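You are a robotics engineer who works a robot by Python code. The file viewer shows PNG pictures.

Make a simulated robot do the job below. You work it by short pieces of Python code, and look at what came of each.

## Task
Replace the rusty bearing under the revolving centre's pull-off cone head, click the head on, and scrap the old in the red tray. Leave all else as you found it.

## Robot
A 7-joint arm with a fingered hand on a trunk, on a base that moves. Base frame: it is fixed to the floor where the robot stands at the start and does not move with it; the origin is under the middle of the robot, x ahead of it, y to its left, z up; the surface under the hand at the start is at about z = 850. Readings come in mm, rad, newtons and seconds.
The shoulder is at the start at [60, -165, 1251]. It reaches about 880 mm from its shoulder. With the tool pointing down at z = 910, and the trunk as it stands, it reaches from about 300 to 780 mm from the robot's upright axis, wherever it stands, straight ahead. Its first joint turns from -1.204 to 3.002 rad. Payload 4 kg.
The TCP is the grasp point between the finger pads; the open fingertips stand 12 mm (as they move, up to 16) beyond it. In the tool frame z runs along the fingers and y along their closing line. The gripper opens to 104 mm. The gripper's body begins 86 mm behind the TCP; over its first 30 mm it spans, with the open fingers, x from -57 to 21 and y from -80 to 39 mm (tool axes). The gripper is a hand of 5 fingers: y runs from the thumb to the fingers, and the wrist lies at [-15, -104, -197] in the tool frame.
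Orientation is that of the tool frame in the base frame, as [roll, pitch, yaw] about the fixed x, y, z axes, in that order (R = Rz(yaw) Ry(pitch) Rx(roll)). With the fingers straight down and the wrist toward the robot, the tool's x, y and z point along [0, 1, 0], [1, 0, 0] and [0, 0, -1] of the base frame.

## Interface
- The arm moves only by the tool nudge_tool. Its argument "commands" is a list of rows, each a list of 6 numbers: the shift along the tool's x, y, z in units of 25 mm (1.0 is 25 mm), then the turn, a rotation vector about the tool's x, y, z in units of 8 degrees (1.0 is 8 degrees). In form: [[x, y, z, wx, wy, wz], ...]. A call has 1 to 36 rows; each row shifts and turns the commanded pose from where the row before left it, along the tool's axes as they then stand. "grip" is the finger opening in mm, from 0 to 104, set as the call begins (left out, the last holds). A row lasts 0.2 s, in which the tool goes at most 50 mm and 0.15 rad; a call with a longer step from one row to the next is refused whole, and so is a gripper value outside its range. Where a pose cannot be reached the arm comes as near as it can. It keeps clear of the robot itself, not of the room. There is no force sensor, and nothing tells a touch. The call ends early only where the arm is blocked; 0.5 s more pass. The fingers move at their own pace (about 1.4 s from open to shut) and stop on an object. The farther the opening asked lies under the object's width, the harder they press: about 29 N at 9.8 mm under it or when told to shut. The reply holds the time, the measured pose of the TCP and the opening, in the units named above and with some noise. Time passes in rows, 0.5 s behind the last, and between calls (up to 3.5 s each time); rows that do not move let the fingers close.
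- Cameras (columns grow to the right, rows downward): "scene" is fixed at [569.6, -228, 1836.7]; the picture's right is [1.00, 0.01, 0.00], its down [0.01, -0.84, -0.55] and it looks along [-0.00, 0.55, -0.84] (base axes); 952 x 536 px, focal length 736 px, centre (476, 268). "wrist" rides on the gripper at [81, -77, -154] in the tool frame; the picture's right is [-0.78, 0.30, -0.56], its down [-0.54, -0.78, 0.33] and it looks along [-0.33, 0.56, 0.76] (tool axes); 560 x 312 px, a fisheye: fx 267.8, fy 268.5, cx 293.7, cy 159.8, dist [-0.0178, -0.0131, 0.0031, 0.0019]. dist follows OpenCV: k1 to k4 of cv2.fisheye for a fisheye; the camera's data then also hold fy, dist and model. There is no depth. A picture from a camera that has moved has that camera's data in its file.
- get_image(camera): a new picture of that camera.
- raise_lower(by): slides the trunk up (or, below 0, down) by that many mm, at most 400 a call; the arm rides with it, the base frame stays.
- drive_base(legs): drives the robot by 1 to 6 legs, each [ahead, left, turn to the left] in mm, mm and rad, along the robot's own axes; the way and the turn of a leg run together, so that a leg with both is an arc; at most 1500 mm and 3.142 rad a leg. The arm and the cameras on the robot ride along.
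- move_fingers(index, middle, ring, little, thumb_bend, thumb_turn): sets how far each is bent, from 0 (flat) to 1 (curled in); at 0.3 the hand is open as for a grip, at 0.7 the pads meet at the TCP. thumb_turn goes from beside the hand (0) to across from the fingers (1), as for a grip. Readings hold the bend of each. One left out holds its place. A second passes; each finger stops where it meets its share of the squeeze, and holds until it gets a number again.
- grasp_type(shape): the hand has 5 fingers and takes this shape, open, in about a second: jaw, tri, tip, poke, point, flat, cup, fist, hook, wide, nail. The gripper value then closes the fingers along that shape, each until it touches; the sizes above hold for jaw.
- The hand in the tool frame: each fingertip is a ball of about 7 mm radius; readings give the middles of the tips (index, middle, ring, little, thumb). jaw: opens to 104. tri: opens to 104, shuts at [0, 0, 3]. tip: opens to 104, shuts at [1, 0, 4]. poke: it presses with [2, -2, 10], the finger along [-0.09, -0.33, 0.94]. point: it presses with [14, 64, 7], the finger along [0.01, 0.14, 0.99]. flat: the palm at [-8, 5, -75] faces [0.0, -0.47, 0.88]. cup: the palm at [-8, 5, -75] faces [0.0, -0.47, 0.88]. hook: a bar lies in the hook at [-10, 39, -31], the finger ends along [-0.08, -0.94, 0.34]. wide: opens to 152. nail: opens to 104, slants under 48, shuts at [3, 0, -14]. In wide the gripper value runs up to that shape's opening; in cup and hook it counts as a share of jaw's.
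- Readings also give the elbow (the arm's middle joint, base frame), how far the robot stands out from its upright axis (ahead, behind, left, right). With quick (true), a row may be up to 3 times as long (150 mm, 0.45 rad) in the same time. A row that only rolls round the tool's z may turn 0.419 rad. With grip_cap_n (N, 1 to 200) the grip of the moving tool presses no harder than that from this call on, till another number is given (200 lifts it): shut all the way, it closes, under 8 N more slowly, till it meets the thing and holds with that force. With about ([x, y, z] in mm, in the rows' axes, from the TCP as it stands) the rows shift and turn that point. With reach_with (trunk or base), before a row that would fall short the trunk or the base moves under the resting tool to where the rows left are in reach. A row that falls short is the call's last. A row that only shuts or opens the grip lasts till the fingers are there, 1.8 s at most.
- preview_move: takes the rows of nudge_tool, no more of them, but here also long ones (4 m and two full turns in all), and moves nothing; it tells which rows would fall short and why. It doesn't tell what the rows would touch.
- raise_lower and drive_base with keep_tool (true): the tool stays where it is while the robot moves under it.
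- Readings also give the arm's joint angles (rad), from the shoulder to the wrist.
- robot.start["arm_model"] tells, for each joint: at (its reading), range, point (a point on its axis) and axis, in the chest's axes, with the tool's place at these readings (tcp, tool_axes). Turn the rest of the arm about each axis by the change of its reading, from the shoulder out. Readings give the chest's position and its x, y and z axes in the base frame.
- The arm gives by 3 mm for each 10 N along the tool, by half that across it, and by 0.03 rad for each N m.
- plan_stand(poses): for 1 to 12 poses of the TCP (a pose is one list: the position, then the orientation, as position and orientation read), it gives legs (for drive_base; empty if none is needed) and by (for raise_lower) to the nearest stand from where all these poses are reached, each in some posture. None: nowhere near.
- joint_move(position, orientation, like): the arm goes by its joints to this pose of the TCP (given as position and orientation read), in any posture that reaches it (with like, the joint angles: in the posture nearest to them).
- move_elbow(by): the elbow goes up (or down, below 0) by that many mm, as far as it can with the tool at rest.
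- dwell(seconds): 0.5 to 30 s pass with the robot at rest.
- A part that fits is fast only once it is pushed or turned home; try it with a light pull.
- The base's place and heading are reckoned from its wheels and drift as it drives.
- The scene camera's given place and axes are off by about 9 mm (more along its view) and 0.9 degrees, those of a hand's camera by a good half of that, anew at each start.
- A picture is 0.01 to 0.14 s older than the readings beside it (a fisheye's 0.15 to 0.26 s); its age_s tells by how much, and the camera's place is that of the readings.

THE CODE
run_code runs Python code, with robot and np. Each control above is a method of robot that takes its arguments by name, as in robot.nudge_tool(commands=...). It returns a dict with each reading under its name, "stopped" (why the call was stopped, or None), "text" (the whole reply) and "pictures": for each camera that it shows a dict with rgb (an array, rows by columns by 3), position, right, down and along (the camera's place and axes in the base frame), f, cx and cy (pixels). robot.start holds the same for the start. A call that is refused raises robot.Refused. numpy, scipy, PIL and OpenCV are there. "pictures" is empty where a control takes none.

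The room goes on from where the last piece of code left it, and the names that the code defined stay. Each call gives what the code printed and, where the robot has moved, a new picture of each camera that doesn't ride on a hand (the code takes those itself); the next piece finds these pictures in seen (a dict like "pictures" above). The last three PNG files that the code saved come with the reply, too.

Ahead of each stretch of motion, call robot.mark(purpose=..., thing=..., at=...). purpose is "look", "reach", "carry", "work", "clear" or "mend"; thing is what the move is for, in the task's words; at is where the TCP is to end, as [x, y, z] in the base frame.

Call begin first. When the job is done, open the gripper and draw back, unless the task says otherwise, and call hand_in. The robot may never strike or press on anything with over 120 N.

Request:
begin()

```text
The code runs in /workdir/runs/start0.
time_s: 0.0
position: [190.4, 248.9, 1277.0]
orientation: [-3.139, -0.001, 1.573]
grip_width: 103.5
shape: jaw
bend: [0.3, 0.3, 0.3, 0.3, 0.3, 0.97]
fingertips: [[6.3, 58.1, 2.9], [-11.1, 58.7, 4.0], [-28.6, 58.9, 0.2], [-42.4, 57.1, -18.8], [0.0, -59.5, 2.1]]
joint angles: [2.489, -0.318, -1.22, 1.735, 1.874, -1.778, 2.129]
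elbow: [248.1, -40.7, 1510.0]
trunk travel left (down, up): [-746.0, 164.0]
robot x, y, heading: [-1.8, 3.1, 0.0]
stands out: [329.0, 240.0, 285.0, 240.0]
chest position: [1.0, 0.9, 1251.6]
chest axes: [[1.0, 0.0, -0.0012], [0.0, 1.0, -0.0003], [0.0012, 0.0003, 1.0]]
at 0 s; pictures: scene
```

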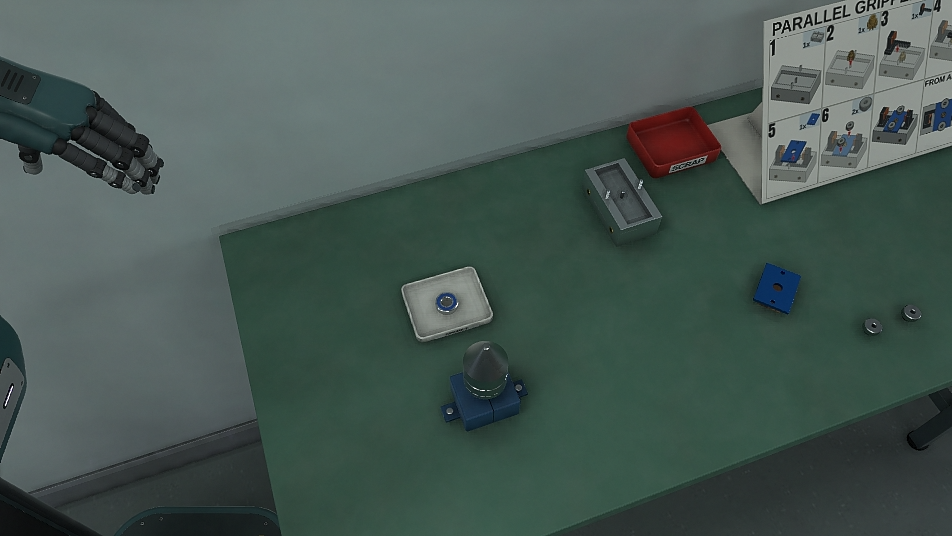

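```python
import numpy as np, cv2
from PIL import Image
s=robot.start
for k,v in s.items():
    if k not in('pictures','text'): print(k,v)
p=s['pictures']['scene']
print({k:v for k,v in p.items() if k!='rgb'})
def crop(rgb,x0,y0,x1,y1,sc,name):
    im=Image.fromarray(rgb[y0:y1,x0:x1]).resize((int((x1-x0)*sc),int((y1-y0)*sc)),Image.BICUBIC); im.save(name)
ims=[robot.get_image(camera='scene') for i in range(6)]
print(ims[0].keys())
avg=np.mean([i['pictures']['scene']['rgb'].astype(float) for i in ims],0).astype(np.uint8)
crop(avg,390,250,550,440,6,'a.png')
crop(avg,560,80,780,260,5,'b.png')
w=robot.get_image(camera='wrist')['pictures']['wrist']
print({k:v for k,v in w.items() if k!='rgb'})
crop(w['rgb'],0,0,560,312,2,'c.png')
```

```text
stopped None
time_s 0.0
position [190.4, 248.9, 1277.0]
orientation [-3.139, -0.001, 1.573]
grip_width 103.5
shape jaw
bend [0.3, 0.3, 0.3, 0.3, 0.3, 0.97]
fingertips [[6.3, 58.1, 2.9], [-11.1, 58.7, 4.0], [-28.6, 58.9, 0.2], [-42.4, 57.1, -18.8], [0.0, -59.5, 2.1]]
joint angles [2.489, -0.318, -1.22, 1.735, 1.874, -1.778, 2.129]
elbow [248.1, -40.7, 1510.0]
trunk travel left (down, up) [-746.0, 164.0]
robot x, y, heading [-1.8, 3.1, 0.0]
stands out [329.0, 240.0, 285.0, 240.0]
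chest position [1.0, 0.9, 1251.6]
chest axes [[1.0, 0.0, -0.0012], [0.0, 1.0, -0.0003], [0.0012, 0.0003, 1.0]]
arm_model {'at': [2.48814, -0.31695, -1.22033, 1.73556, 1.87413, -1.77814, 2.13], 'range': [[-1.15192, 2.96706], [-0.40143, 2.56563], [-2.56563, 2.56563], [0.03491, 2.51327], [-2.86234, 2.86234], [-2.00713, 2.00713], [-3.00197, 3.00197]], 'point': [[58.5, -95.3, -0.1], [58.5, -165.3, -0.1], [117.4, -133.6, 77.0], [245.6, -41.6, 256.2], [200.3, 52.4, 255.9], [83.1, 232.8, 223.8], [116.2, 232.9, 180.0]], 'axis': [[0.0, -1.0, -0.0003], [0.7947, 0.0002, -0.607], [0.5768, 0.3114, 0.7552], [-0.6814, -0.3264, 0.6551], [-0.539, 0.8293, -0.1475], [0.6761, 0.5304, 0.5115], [0.6026, 0.0014, -0.798]], 'slides': [False, False, False, False, False, False, False], 'tcp': [187.7, 248.2, 26.7], 'tool_axes': [[-0.0007, 1.0, 0.0013], [1.0, 0.0007, 0.001], [0.001, 0.0013, -1.0]]}
{'position': array([ 569.6, -228. , 1836.7]), 'right': array([1.    , 0.0075, 0.    ]), 'down': array([ 0.0062, -0.8351, -0.55  ]), 'along': array([-0.0041,  0.55  , -0.8351]), 'f': 736.3, 'cx': 476.0, 'cy': 268.0, 'age_s': 0.121}
dict_keys(['stopped', 'text', 'taken', 'pictures'])
{'position': array([ 112.4,  329.9, 1432.2]), 'right': array([ 0.2975, -0.7764,  0.5555]), 'down': array([-0.7767, -0.5352, -0.3321]), 'along': array([ 0.5552, -0.3327, -0.7623]), 'f': 267.8, 'cx': 293.7, 'cy': 159.8, 'fy': 268.5, 'dist': array([-0.0178, -0.0131,  0.0031,  0.0019]), 'model': 'fisheye', 'age_s': 0.237}
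at 0 s; pictures: a.png, b.png, c.png
```

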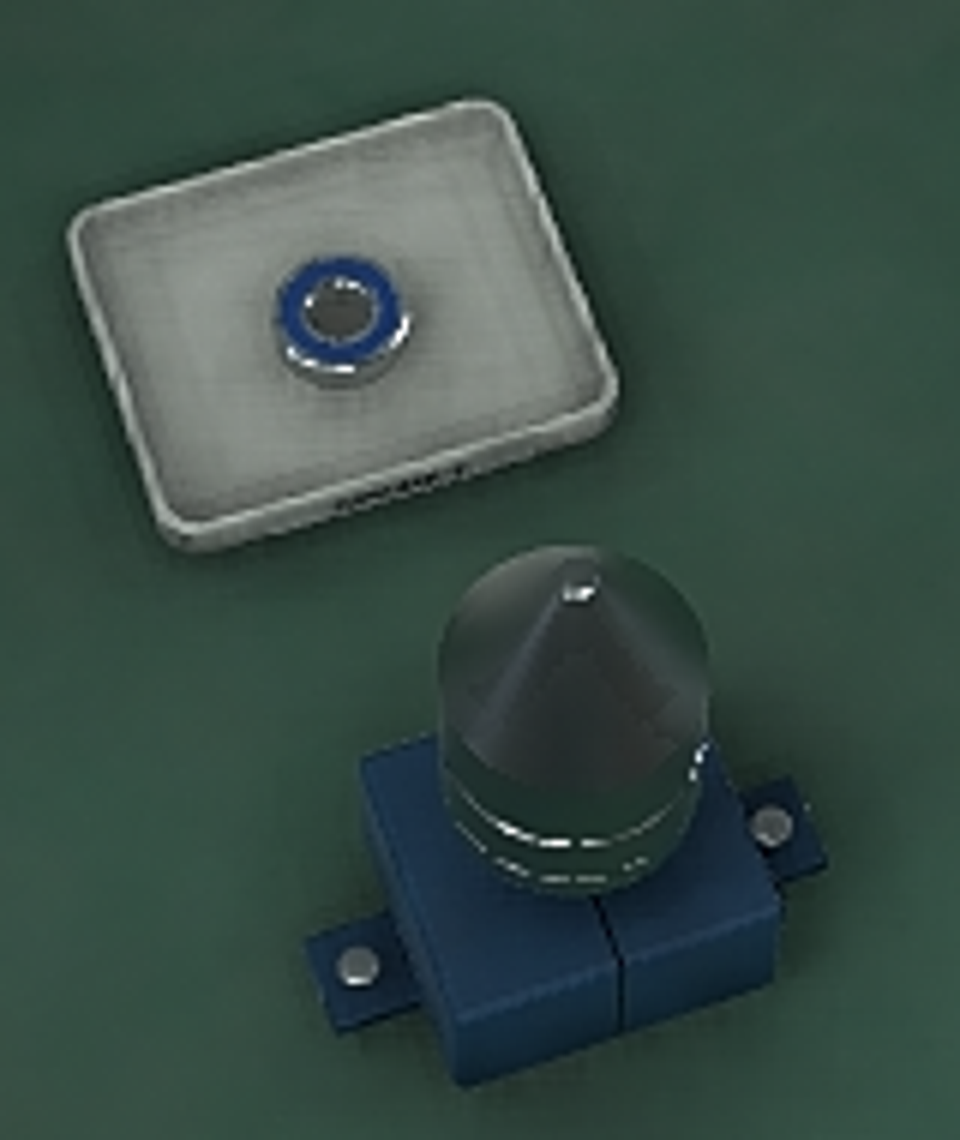

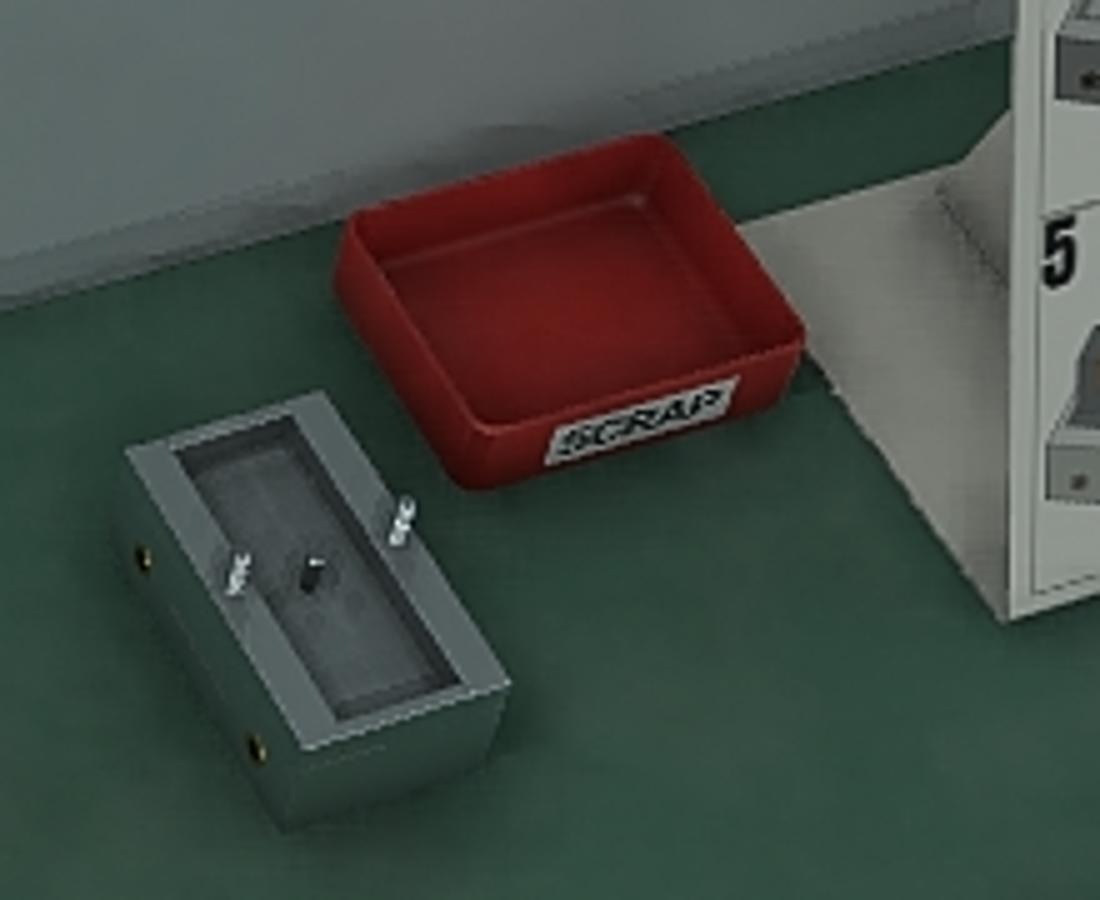

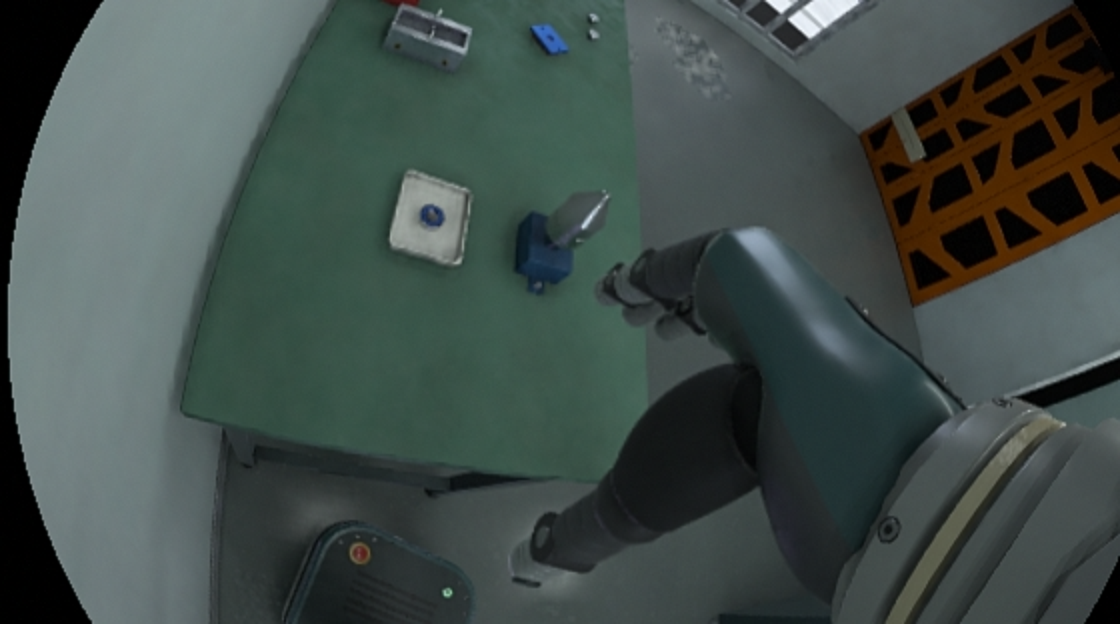

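```python
from scipy.spatial.transform import Rotation as Rot
def ray(p,u,v):
    if p.get('model')=='fisheye':
        K=np.array([[p['f'],0,p['cx']],[0,p['fy'],p['cy']],[0,0,1.]])
        x,y=cv2.fisheye.undistortPoints(np.array([[[u,v]]],float),K,np.array(p['dist'],float))[0,0]
    else:
        x=(u-p['cx'])/p['f']; y=(v-p['cy'])/p['f']
    d=x*np.array(p['right'])+y*np.array(p['down'])+np.array(p['along'])
    return np.array(p['position'],float),d/np.linalg.norm(d)
def onz(p,u,v,z):
    o,d=ray(p,u,v); return o+d*(z-o[2])/d[2]
def proj(p,P):
    P=np.atleast_2d(np.array(P,float))-np.array(p['position'])
    c=np.stack([P@p['right'],P@p['down'],P@p['along']],1)
    if p.get('model')=='fisheye':
        r=np.hypot(c[:,0],c[:,1]); th=np.arctan2(r,c[:,2]); k=p['dist']
        td=th*(1+k[0]*th**2+k[1]*th**4+k[2]*th**6+k[3]*th**8)
        return np.stack([p['f']*td*c[:,0]/r+p['cx'],p['fy']*td*c[:,1]/r+p['cy']],1)
    return np.stack([p['f']*c[:,0]/c[:,2]+p['cx'],p['f']*c[:,1]/c[:,2]+p['cy']],1)
def tri(obs):
    A=np.zeros((3,3));b=np.zeros(3);rs=[]
    for p,u,v in obs:
        o,d=ray(p,u,v);M=np.eye(3)-np.outer(d,d);A+=M;b+=M@o;rs.append((o,M))
    X=np.linalg.solve(A,b)
    return X,[round(float(np.linalg.norm(M@(X-o))),1) for o,M in rs]
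np.set_printoptions(precision=1,suppress=True)
S0=dict(p); S0['rgb']=avg; W0=w
def sc(u,v): return (390+u/6-0.5,250+v/6-0.5)
print('tip',tri([(S0,*sc(578,590)),(W0,605/2,193/2)]))
print('bearing',tri([(S0,*sc(340,310)),(W0,432/2,214/2)]))
print('bolt',tri([(S0,*sc(358,966)),(W0,537/2,287/2)]))
print('corner',tri([(S0,219.5,236),(W0,182/2,412/2)]))
print('blue plate',tri([(S0,777.5,287),(W0,550/2,39/2)]))
for n,(u,v) in dict(corner=(219.5,236),c2=(281,535),c3=(550,535),c4=(951,385),wall=(760,89)).items(): print(n,onz(S0,u,v,850))
for n,(u,v) in dict(a=(628,124),b=(692,107),c=(721,147),d=(655,166)).items(): print('red',n,onz(S0,u,v,880))
for n,(u,v) in dict(a=(70,220),b=(495,95),c=(622,395),d=(175,535)).items(): print('white',n,onz(S0,*sc(u,v),862))
print(onz(S0,*sc(465,1088),850),onz(S0,*sc(772,980),850))
crop(w['rgb'],180,70,330,160,7,'c.png')
```

```text
tip (array([ 577.8,  188.8, 1022.6]), [1.4, 1.4])
bearing (array([518.2, 340.8, 875.9]), [3.5, 3.5])
bolt (array([526.6, 170.1, 863.6]), [3.7, 3.7])
corner (array([151.4, 456.4, 880.6]), [4.1, 4.1])
blue plate (array([1027.7,  370.7,  868. ]), [6.9, 6.9])
corner [140.6 482.  850. ]
c2 [315.2   5.8 850. ]
c3 [663.7   8.5 850. ]
c4 [1256.3  223.5  850. ]
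wall [1104.3  835.4  850. ]
red a [834.1 712.  880. ]
red b [954.9 755.4 880. ]
red c [990.5 658.1 880. ]
red d [869.8 613.5 880. ]
white a [448.3 379.1 862. ]
white b [558.4 419.  862. ]
white c [591.6 327.9 862. ]
white d [480.3 287.1 862. ]
[554.2 148.7 850. ] [626.5 175.9 850. ]
at 0 s; pictures: c.png
```

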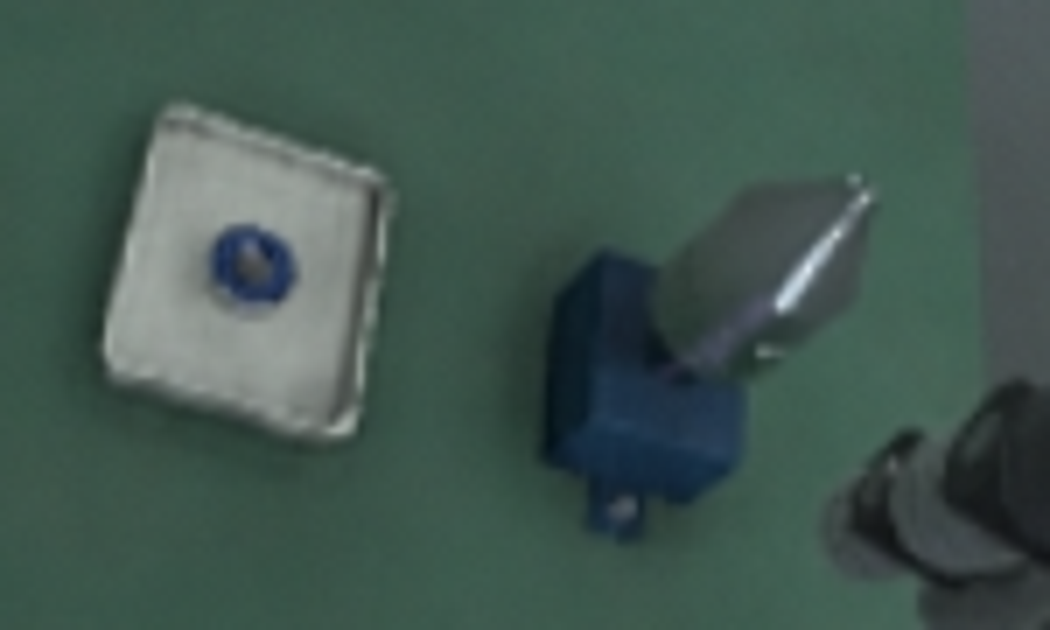

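```python
from scipy.spatial.transform import Slerp
def Rpsi(psi,tilt=0.):
    a=np.radians(psi)
    R=np.array([[-np.sin(a),np.cos(a),0],[np.cos(a),np.sin(a),0],[0,0,-1.]]).T
    return R@Rot.from_rotvec([np.radians(tilt),0,0]).as_matrix()
def RofR(r): return Rot.from_euler('xyz',r['orientation']).as_matrix()
def pose6(P,R): return [float(v) for v in P]+[float(v) for v in Rot.from_matrix(R).as_euler('xyz')]
CMD=[np.array(s['position'],float),RofR(s)]
def rows_from(poses,start=None):
    P,R=start if start is not None else CMD
    rows=[]
    for P2,R2 in poses:
        d=R.T@(np.array(P2)-P)/25.
        wv=Rot.from_matrix(R.T@R2).as_rotvec()/np.radians(8)
        rows.append([float(v) for v in np.r_[d,wv]]); P,R=np.array(P2,float),R2
    return rows
def prev(poses,start=None):
    r=robot.preview_move(commands=rows_from(poses,start)); print(r['text']); return r
for psi in (0,20,35):
    print('psi',psi)
    prev([([578,189,1080],Rpsi(psi)),([578,189,965],Rpsi(psi)),([578,189,1060],Rpsi(psi)),([518,341,960],Rpsi(psi)),([518,341,870],Rpsi(psi))])
r=robot.plan_stand(poses=[pose6([912,685,920],Rpsi(60))]);print(r['text'])
r=robot.plan_stand(poses=[pose6([912,685,920],Rpsi(110))]);print(r['text'])
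```

```text
psi 0
would fall short: row 4, 5 (row 4: joint 2 at its end (1 is at the shoulder); short by 25.0 mm and 0.0 rad; no clear posture reaches the last pose from here; it does with the base 71.0 mm ahead and 71.0 to the left; it does with the tool turned by [0.262, 0.0, 0.0] rad about the base axes; with reach_with the robot looks for a place from which the rows are in reach)
fingertips at the last pose, as now bent (base frame): [[576.0, 346.0, 869.0], [577.0, 329.0, 868.0], [577.0, 312.0, 872.0], [575.0, 297.0, 891.0], [459.0, 340.0, 869.0]]
psi 20
every row is in reach
fingertips at the last pose, as now bent (base frame): [[570.0, 366.0, 869.0], [577.0, 350.0, 868.0], [583.0, 334.0, 872.0], [586.0, 319.0, 891.0], [462.0, 320.0, 869.0]]
psi 35
every row is in reach
fingertips at the last pose, as now bent (base frame): [[562.0, 378.0, 869.0], [573.0, 365.0, 868.0], [582.0, 351.0, 872.0], [589.0, 337.0, 891.0], [470.0, 306.0, 869.0]]
legs: [[675.0, 0.0, 0.0], [0.0, 0.0, 1.571]]
by: -100.0
legs: [[750.0, 0.0, 0.0], [0.0, 0.0, 1.571]]
by: -100.0
at 0 s; pictures: scene
```

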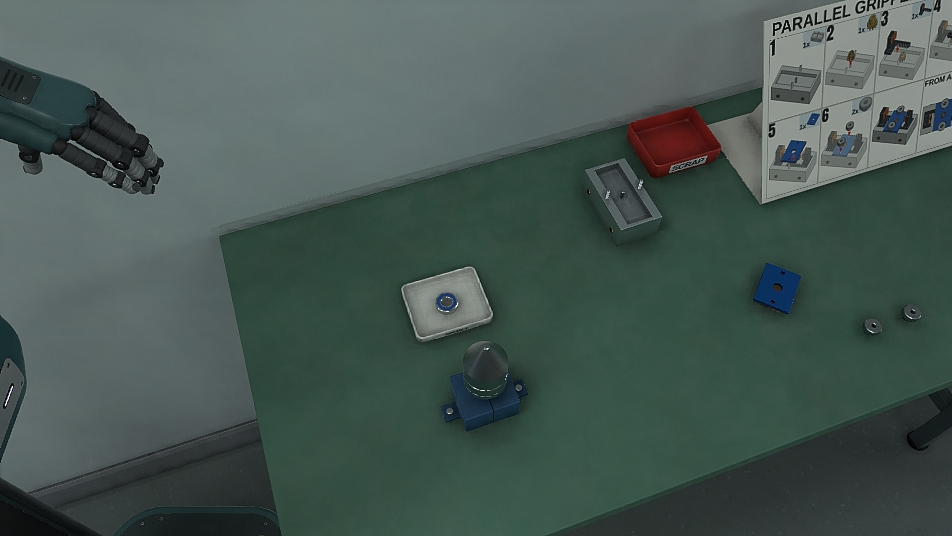

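```python
from scipy.interpolate import PchipInterpolator
LOG=[]
def path(wps,step=35.,rstep=0.11,start=None,nmin=2):
    # smooth, eased path through waypoints [(P,R),...]
    P0,R0=start if start is not None else CMD
    Ps=np.array([P0]+[np.array(w[0],float) for w in wps]); Rs=Rot.from_matrix([R0]+[w[1] for w in wps])
    seg=[max(np.linalg.norm(Ps[i+1]-Ps[i])/step,(Rs[i].inv()*Rs[i+1]).magnitude()/rstep,1e-3) for i in range(len(wps))]
    t=np.r_[0,np.cumsum(seg)]
    f=PchipInterpolator(t,Ps) if len(wps)>1 else (lambda x:Ps[0]+(Ps[1]-Ps[0])*x/t[-1])
    sl=Slerp(t,Rs)
    n=max(nmin,int(np.ceil(t[-1]))+(2 if t[-1]>2 else 0))
    v=np.minimum(np.minimum(np.arange(1,n+1)/2.5,np.arange(n,0,-1)/3.),1.); u=np.cumsum(v)/v.sum()*t[-1]
    u[-1]=t[-1]
    return [(np.array(f(x)),sl(min(x,t[-1])).as_matrix()) for x in u]
def show(r):
    print('t',r['time_s'],'stopped',r['stopped'],'pos',r['position'],'cmd',CMD[0],'rot err',np.degrees(Rot.from_matrix(RofR(r)@CMD[1].T).as_rotvec()).round(2).tolist(),'grip',r['grip_width'])
    print('  tips',r['fingertips'],'bend',r['bend'],'q',r['joint angles'])
def run(poses,**kw):
    rows=rows_from(poses)
    r=robot.nudge_tool(commands=rows,**kw)
    CMD[0],CMD[1]=np.array(poses[-1][0],float),poses[-1][1]
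    LOG.append(r); show(r)
    if r['stopped']: print(r['text'])
    return r
def snap(cam,n=5):
    ps=[robot.get_image(camera=cam)['pictures'][cam] for i in range(n)]
    q=dict(ps[-1]); q['rgb']=np.mean([x['rgb'].astype(float) for x in ps],0).round().astype(np.uint8)
    for k in('position','right','down','along'): q[k]=np.mean([x[k] for x in ps],0)
    return q
PSI=30
robot.mark(purpose='reach',thing='cone head',at=[578,189,968])
r=robot.grasp_type(shape='tri'); show(r)
r=run(path([([455,205,1150],Rpsi(20))]))
W1=snap('wrist'); S1=snap('scene'); R1=r
crop(W1['rgb'],0,0,560,312,2.5,'a.png')
print({k:v for k,v in W1.items() if k!='rgb'})
```

```text
t 0.9 stopped None pos [190.3, 248.5, 1276.7] cmd [ 190.4  248.9 1277. ] rot err [0.0, 0.0, 0.0] grip 102.0
  tips [[7.3, 58.0, 3.1], [-9.4, 59.0, 4.0], [-24.6, -6.9, -50.5], [-36.1, -8.8, -55.1], [0.0, -59.5, 2.1]] bend [0.31, 0.3, 0.92, 0.92, 0.3, 0.97] q [2.487, -0.316, -1.22, 1.737, 1.874, -1.778, 2.131]
t 4.2 stopped None pos [453.9, 203.6, 1149.7] cmd [ 455.  205. 1150.] rot err [-0.01, 0.03, -0.16] grip 102.0
  tips [[7.3, 58.0, 3.1], [-9.4, 59.0, 4.0], [-25.3, -7.9, -55.2], [-36.2, -8.3, -62.3], [0.5, -60.4, 1.9]] bend [0.31, 0.3, 0.95, 0.96, 0.3, 0.97] q [2.028, 0.047, -1.702, 1.773, 1.346, -1.269, 1.475]
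{'position': array([ 353.6,  254.6, 1304.8]), 'right': array([ 0.5, -0.6,  0.6]), 'down': array([-0.6, -0.8, -0.3]), 'along': array([ 0.6, -0.1, -0.8]), 'f': 267.8, 'cx': 293.7, 'cy': 159.8, 'fy': 268.5, 'dist': array([-0., -0.,  0.,  0.]), 'model': 'fisheye', 'age_s': 0.244}
at 4 s; pictures: scene, a.png
```

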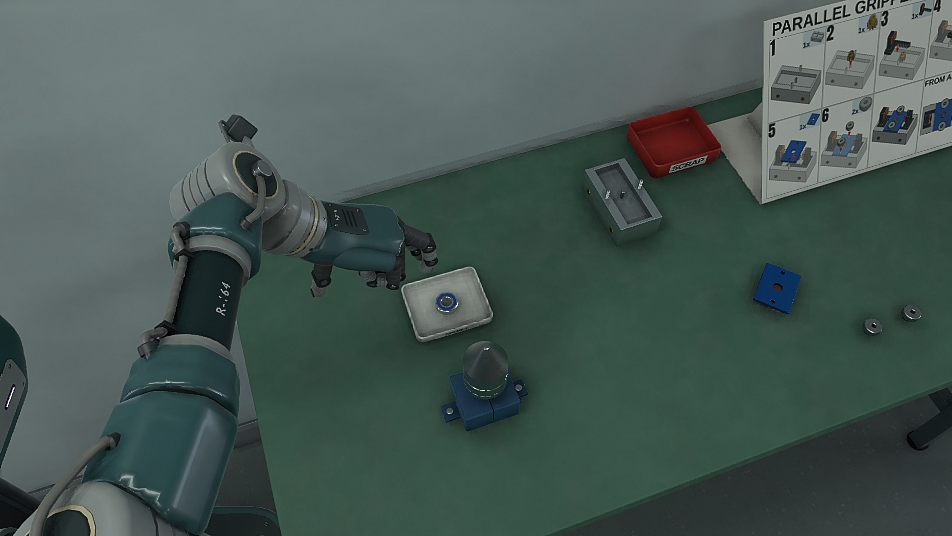

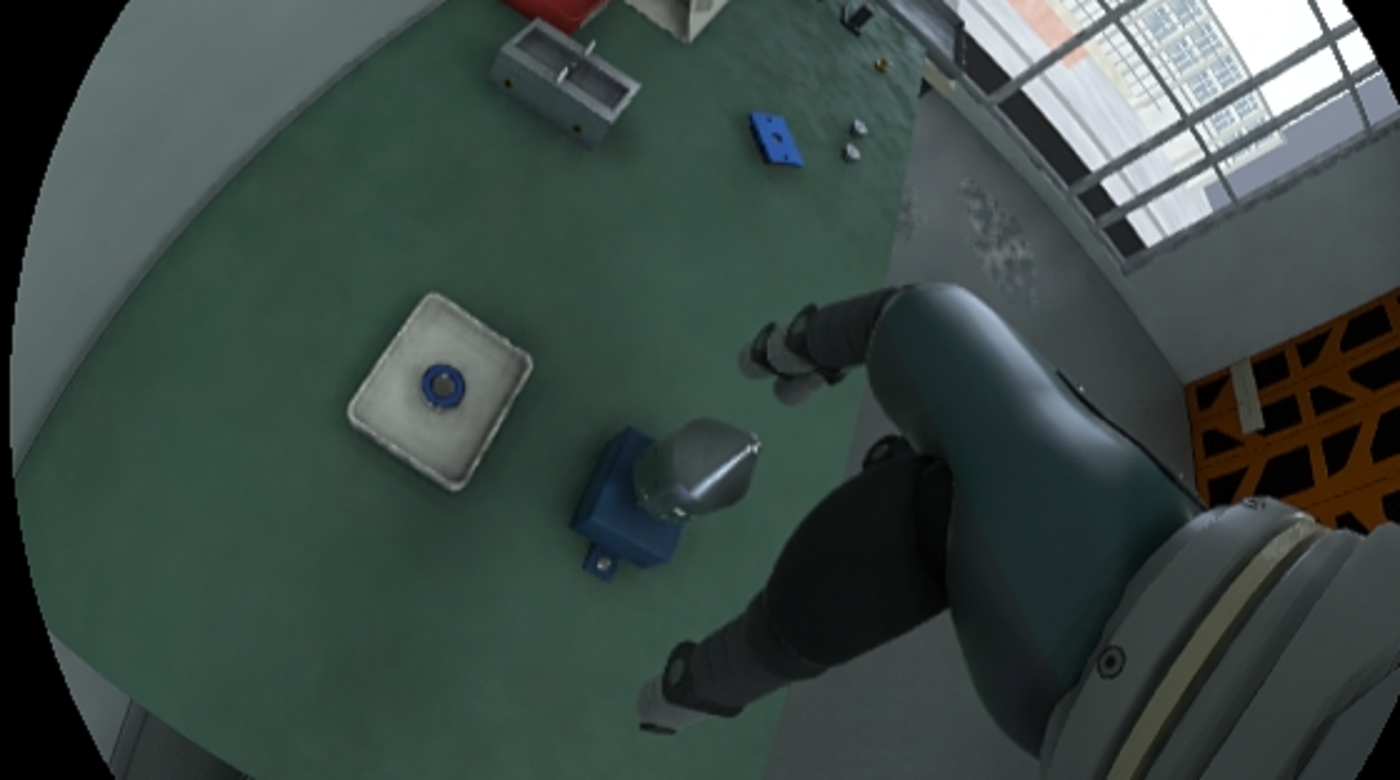

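```python
def zoom(p,x0,y0,x1,y1,sc,name,gamma=1.0,pts=None,grid=True,curves=None):
    a=p['rgb'][y0:y1,x0:x1].astype(float)/255
    a=(a**gamma*255).astype(np.uint8)
    im=cv2.resize(a,None,fx=sc,fy=sc,interpolation=cv2.INTER_CUBIC)
    T=lambda u,v:(int(round((u-x0+0.5)*sc-0.5)),int(round((v-y0+0.5)*sc-0.5)))
    if grid:
        for u in range((x0//10+1)*10,x1,10):
            X,_=T(u,0); cv2.line(im,(X,0),(X,8),(255,255,0),1); cv2.putText(im,str(u),(X-12,20),0,0.4,(255,255,0),1)
        for v in range((y0//10+1)*10,y1,10):
            _,Y=T(0,v); cv2.line(im,(0,Y),(8,Y),(255,255,0),1); cv2.putText(im,str(v),(10,Y+4),0,0.4,(255,255,0),1)
    if pts is not None:
        for u,v in pts: cv2.circle(im,T(u,v),3,(255,0,0),-1)
    if curves is not None:
        for c in curves:
            for u,v in c: cv2.circle(im,T(u,v),1,(255,60,60),-1)
    Image.fromarray(im).save(name)
zoom(W1,215,150,325,245,10,'a.png',0.7)
zoom(S1,300,190,450,310,7,'b.png',0.7)
zoom(S1,435,330,535,440,10,'c.png',0.6)
```

```text
at 4 s; pictures: a.png, b.png, c.png
```

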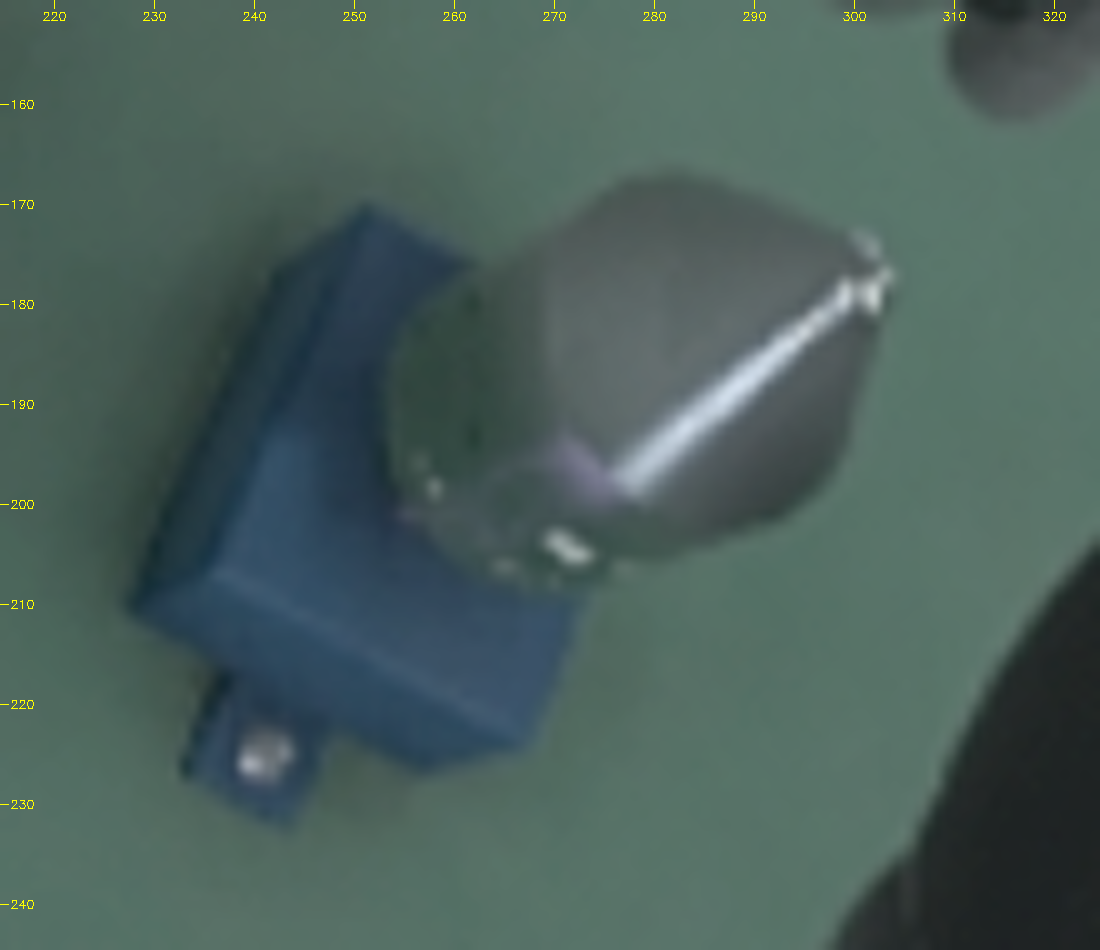

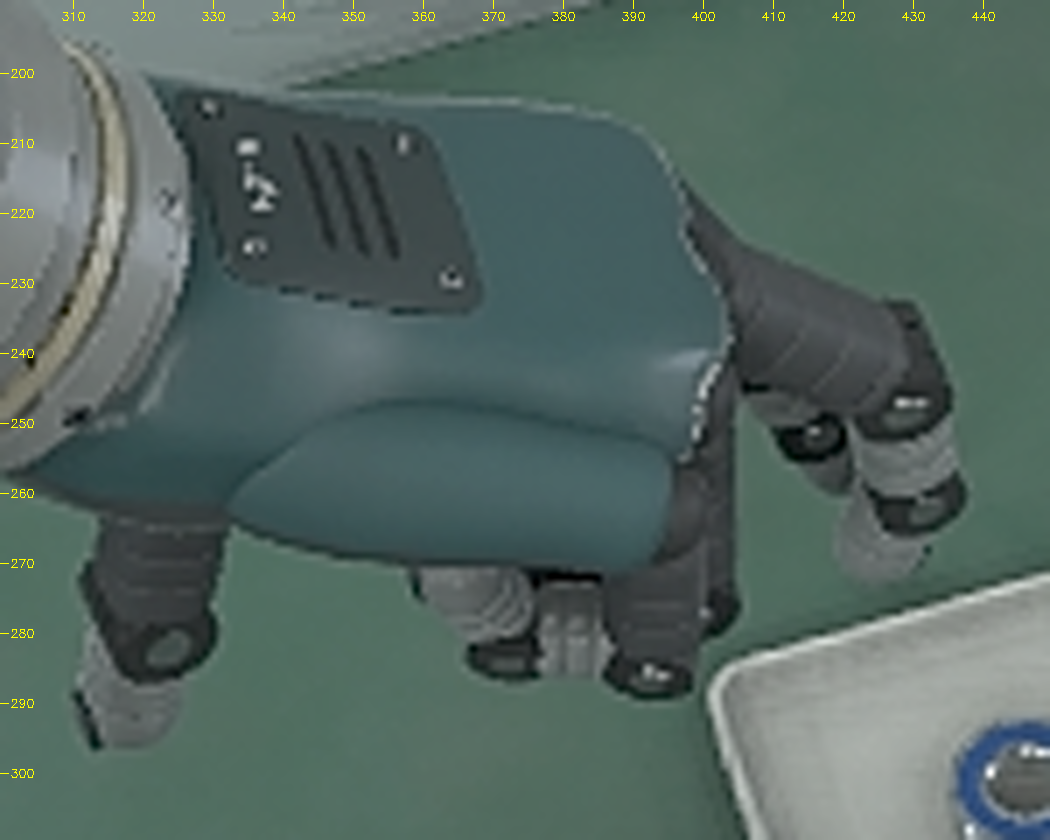

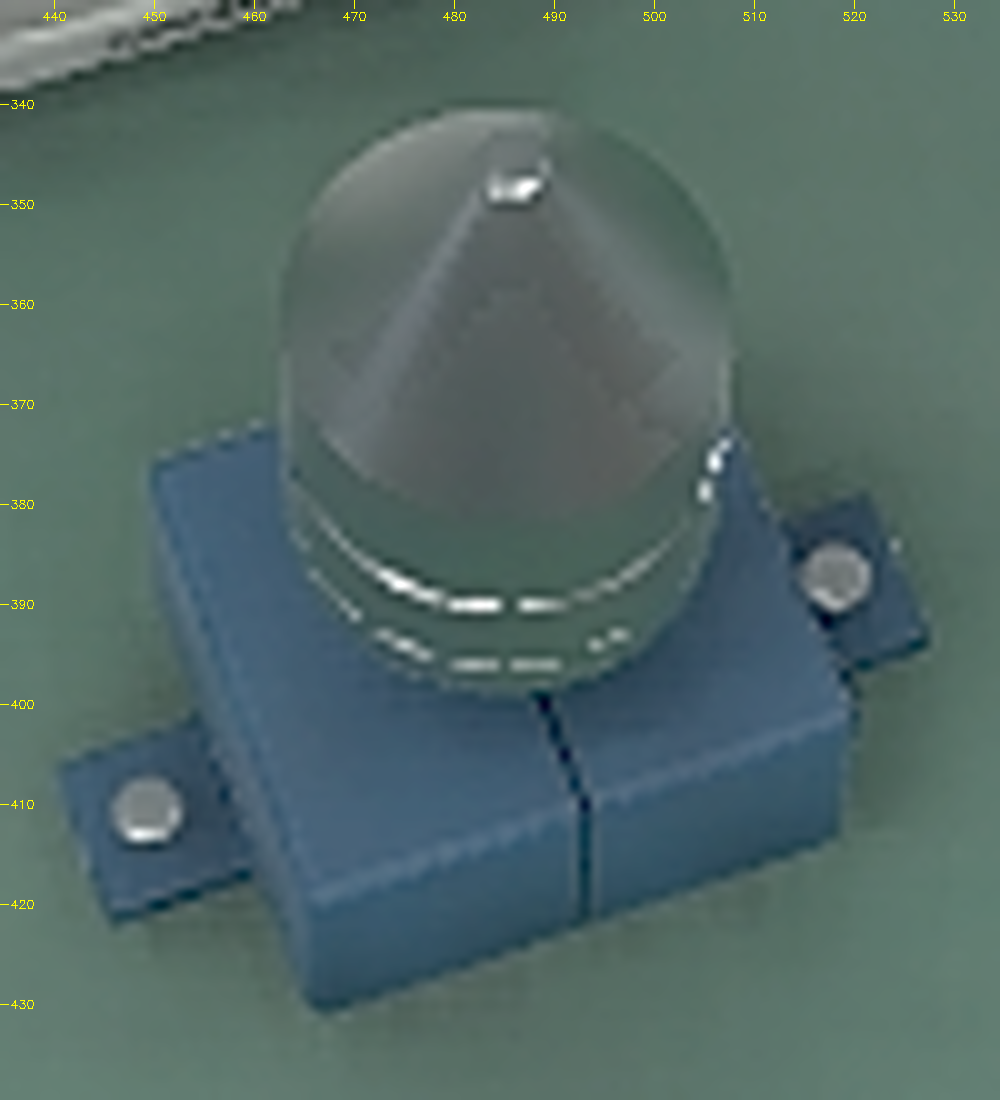

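```python
r=run(path([([577,189,1060],Rpsi(PSI))]))
W2=snap('wrist'); S2=snap('scene'); R2=r
crop(W2['rgb'],0,0,560,312,2.5,'a.png')
zoom(W2,210,170,350,300,8,'b.png',0.7)
```

```text
t 5.9 stopped None pos [576.6, 189.7, 1063.1] cmd [ 577.  189. 1060.] rot err [0.01, -0.36, 0.15] grip 102.0
  tips [[7.3, 58.0, 3.1], [-9.4, 59.0, 4.0], [-25.3, -7.9, -55.2], [-36.2, -8.3, -62.3], [0.5, -60.4, 1.9]] bend [0.31, 0.3, 0.95, 0.96, 0.3, 0.97] q [1.806, 0.086, -1.836, 1.466, 1.271, -0.955, 1.031]
at 6 s; pictures: scene, a.png, b.png
```

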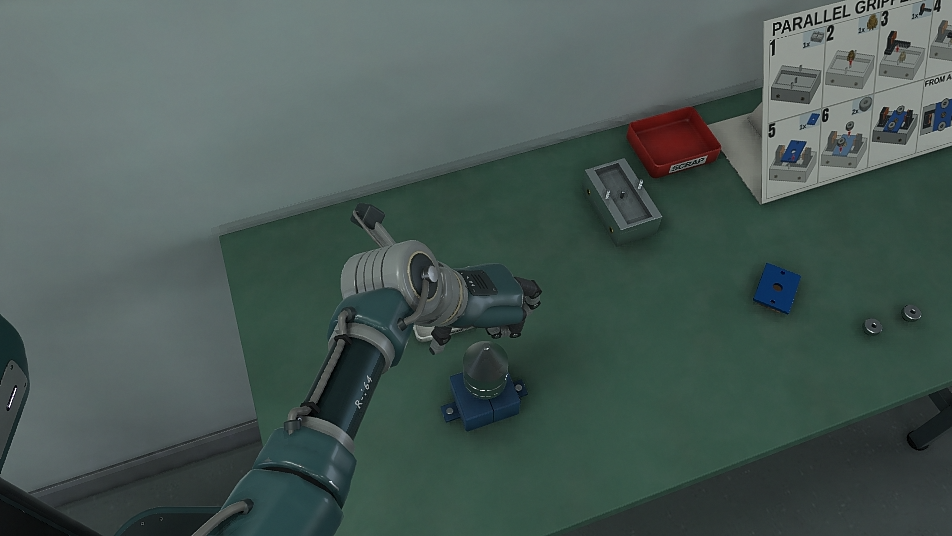

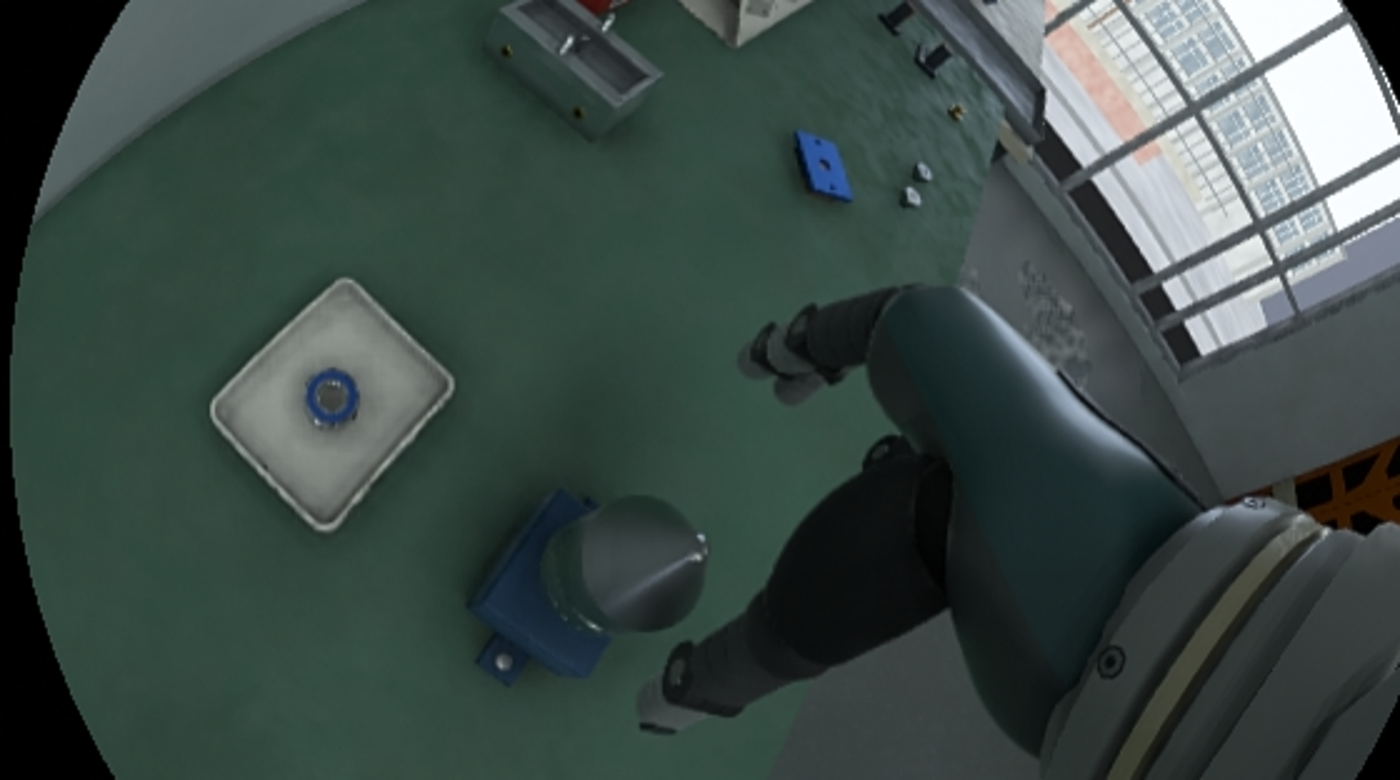

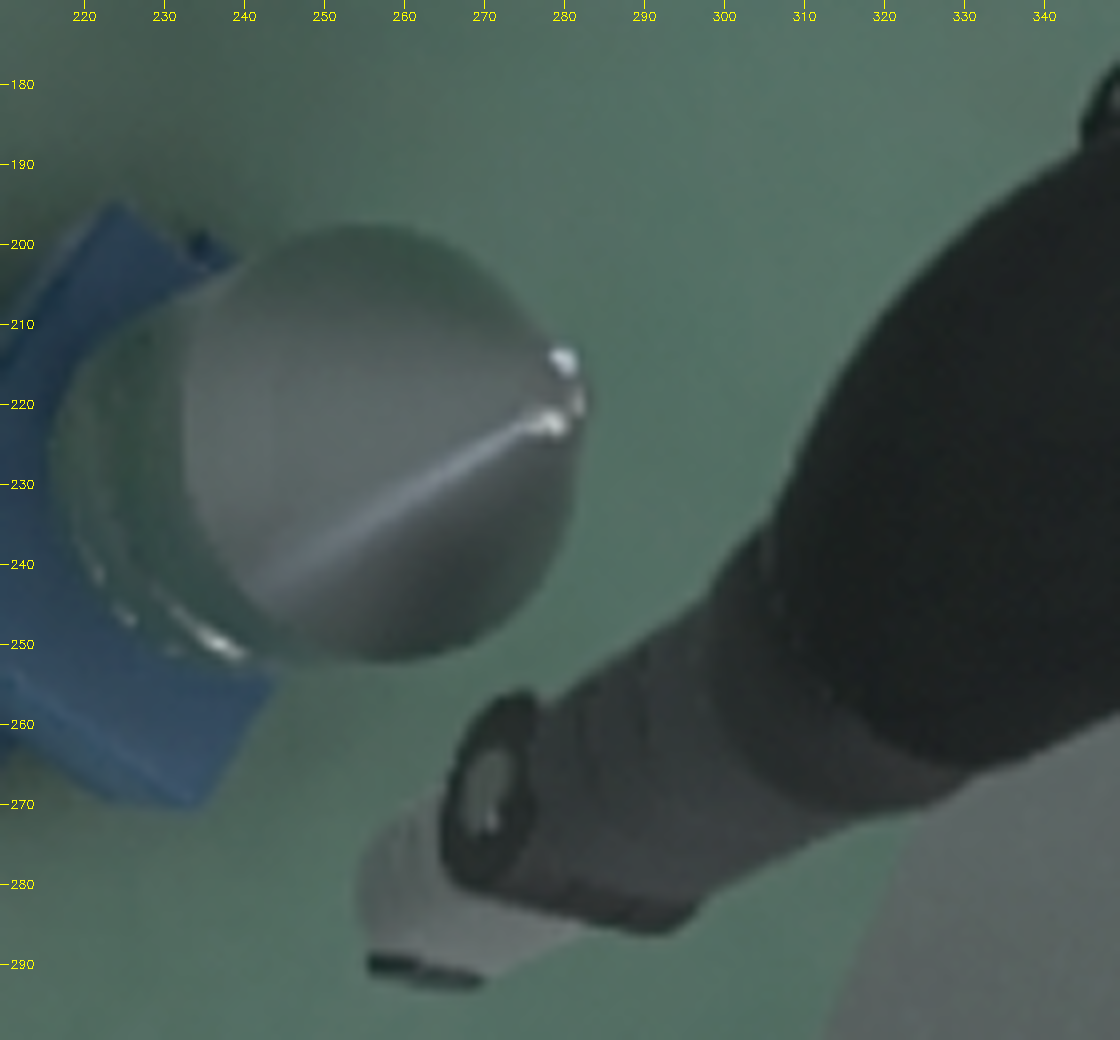

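```python
print(W2['position'])
W2b=snap('wrist',8); print(W2b['position'])
for i in range(4):
    g=robot.get_image(camera='wrist'); print(g['text'][:300], g['taken'], g['pictures']['wrist']['position'])
print(np.abs(W2b['rgb'].astype(int)-W2['rgb']).mean())
W2=W2b
zoom(W2,180,185,295,285,10,'a.png',0.7)
zoom(W2,75,100,195,220,9,'b.png',0.8)
zoom(W2,185,0,385,95,7,'c.png',0.7)
```

```text
[ 467.   221.1 1218.7]
[ 467.   221.1 1218.7]
taken  [ 467.   221.1 1218.7]
taken  [ 467.   221.1 1218.7]
taken  [ 467.   221.1 1218.7]
taken  [ 467.   221.1 1218.7]
0.8528292887667888
at 6 s; pictures: a.png, b.png, c.png
```

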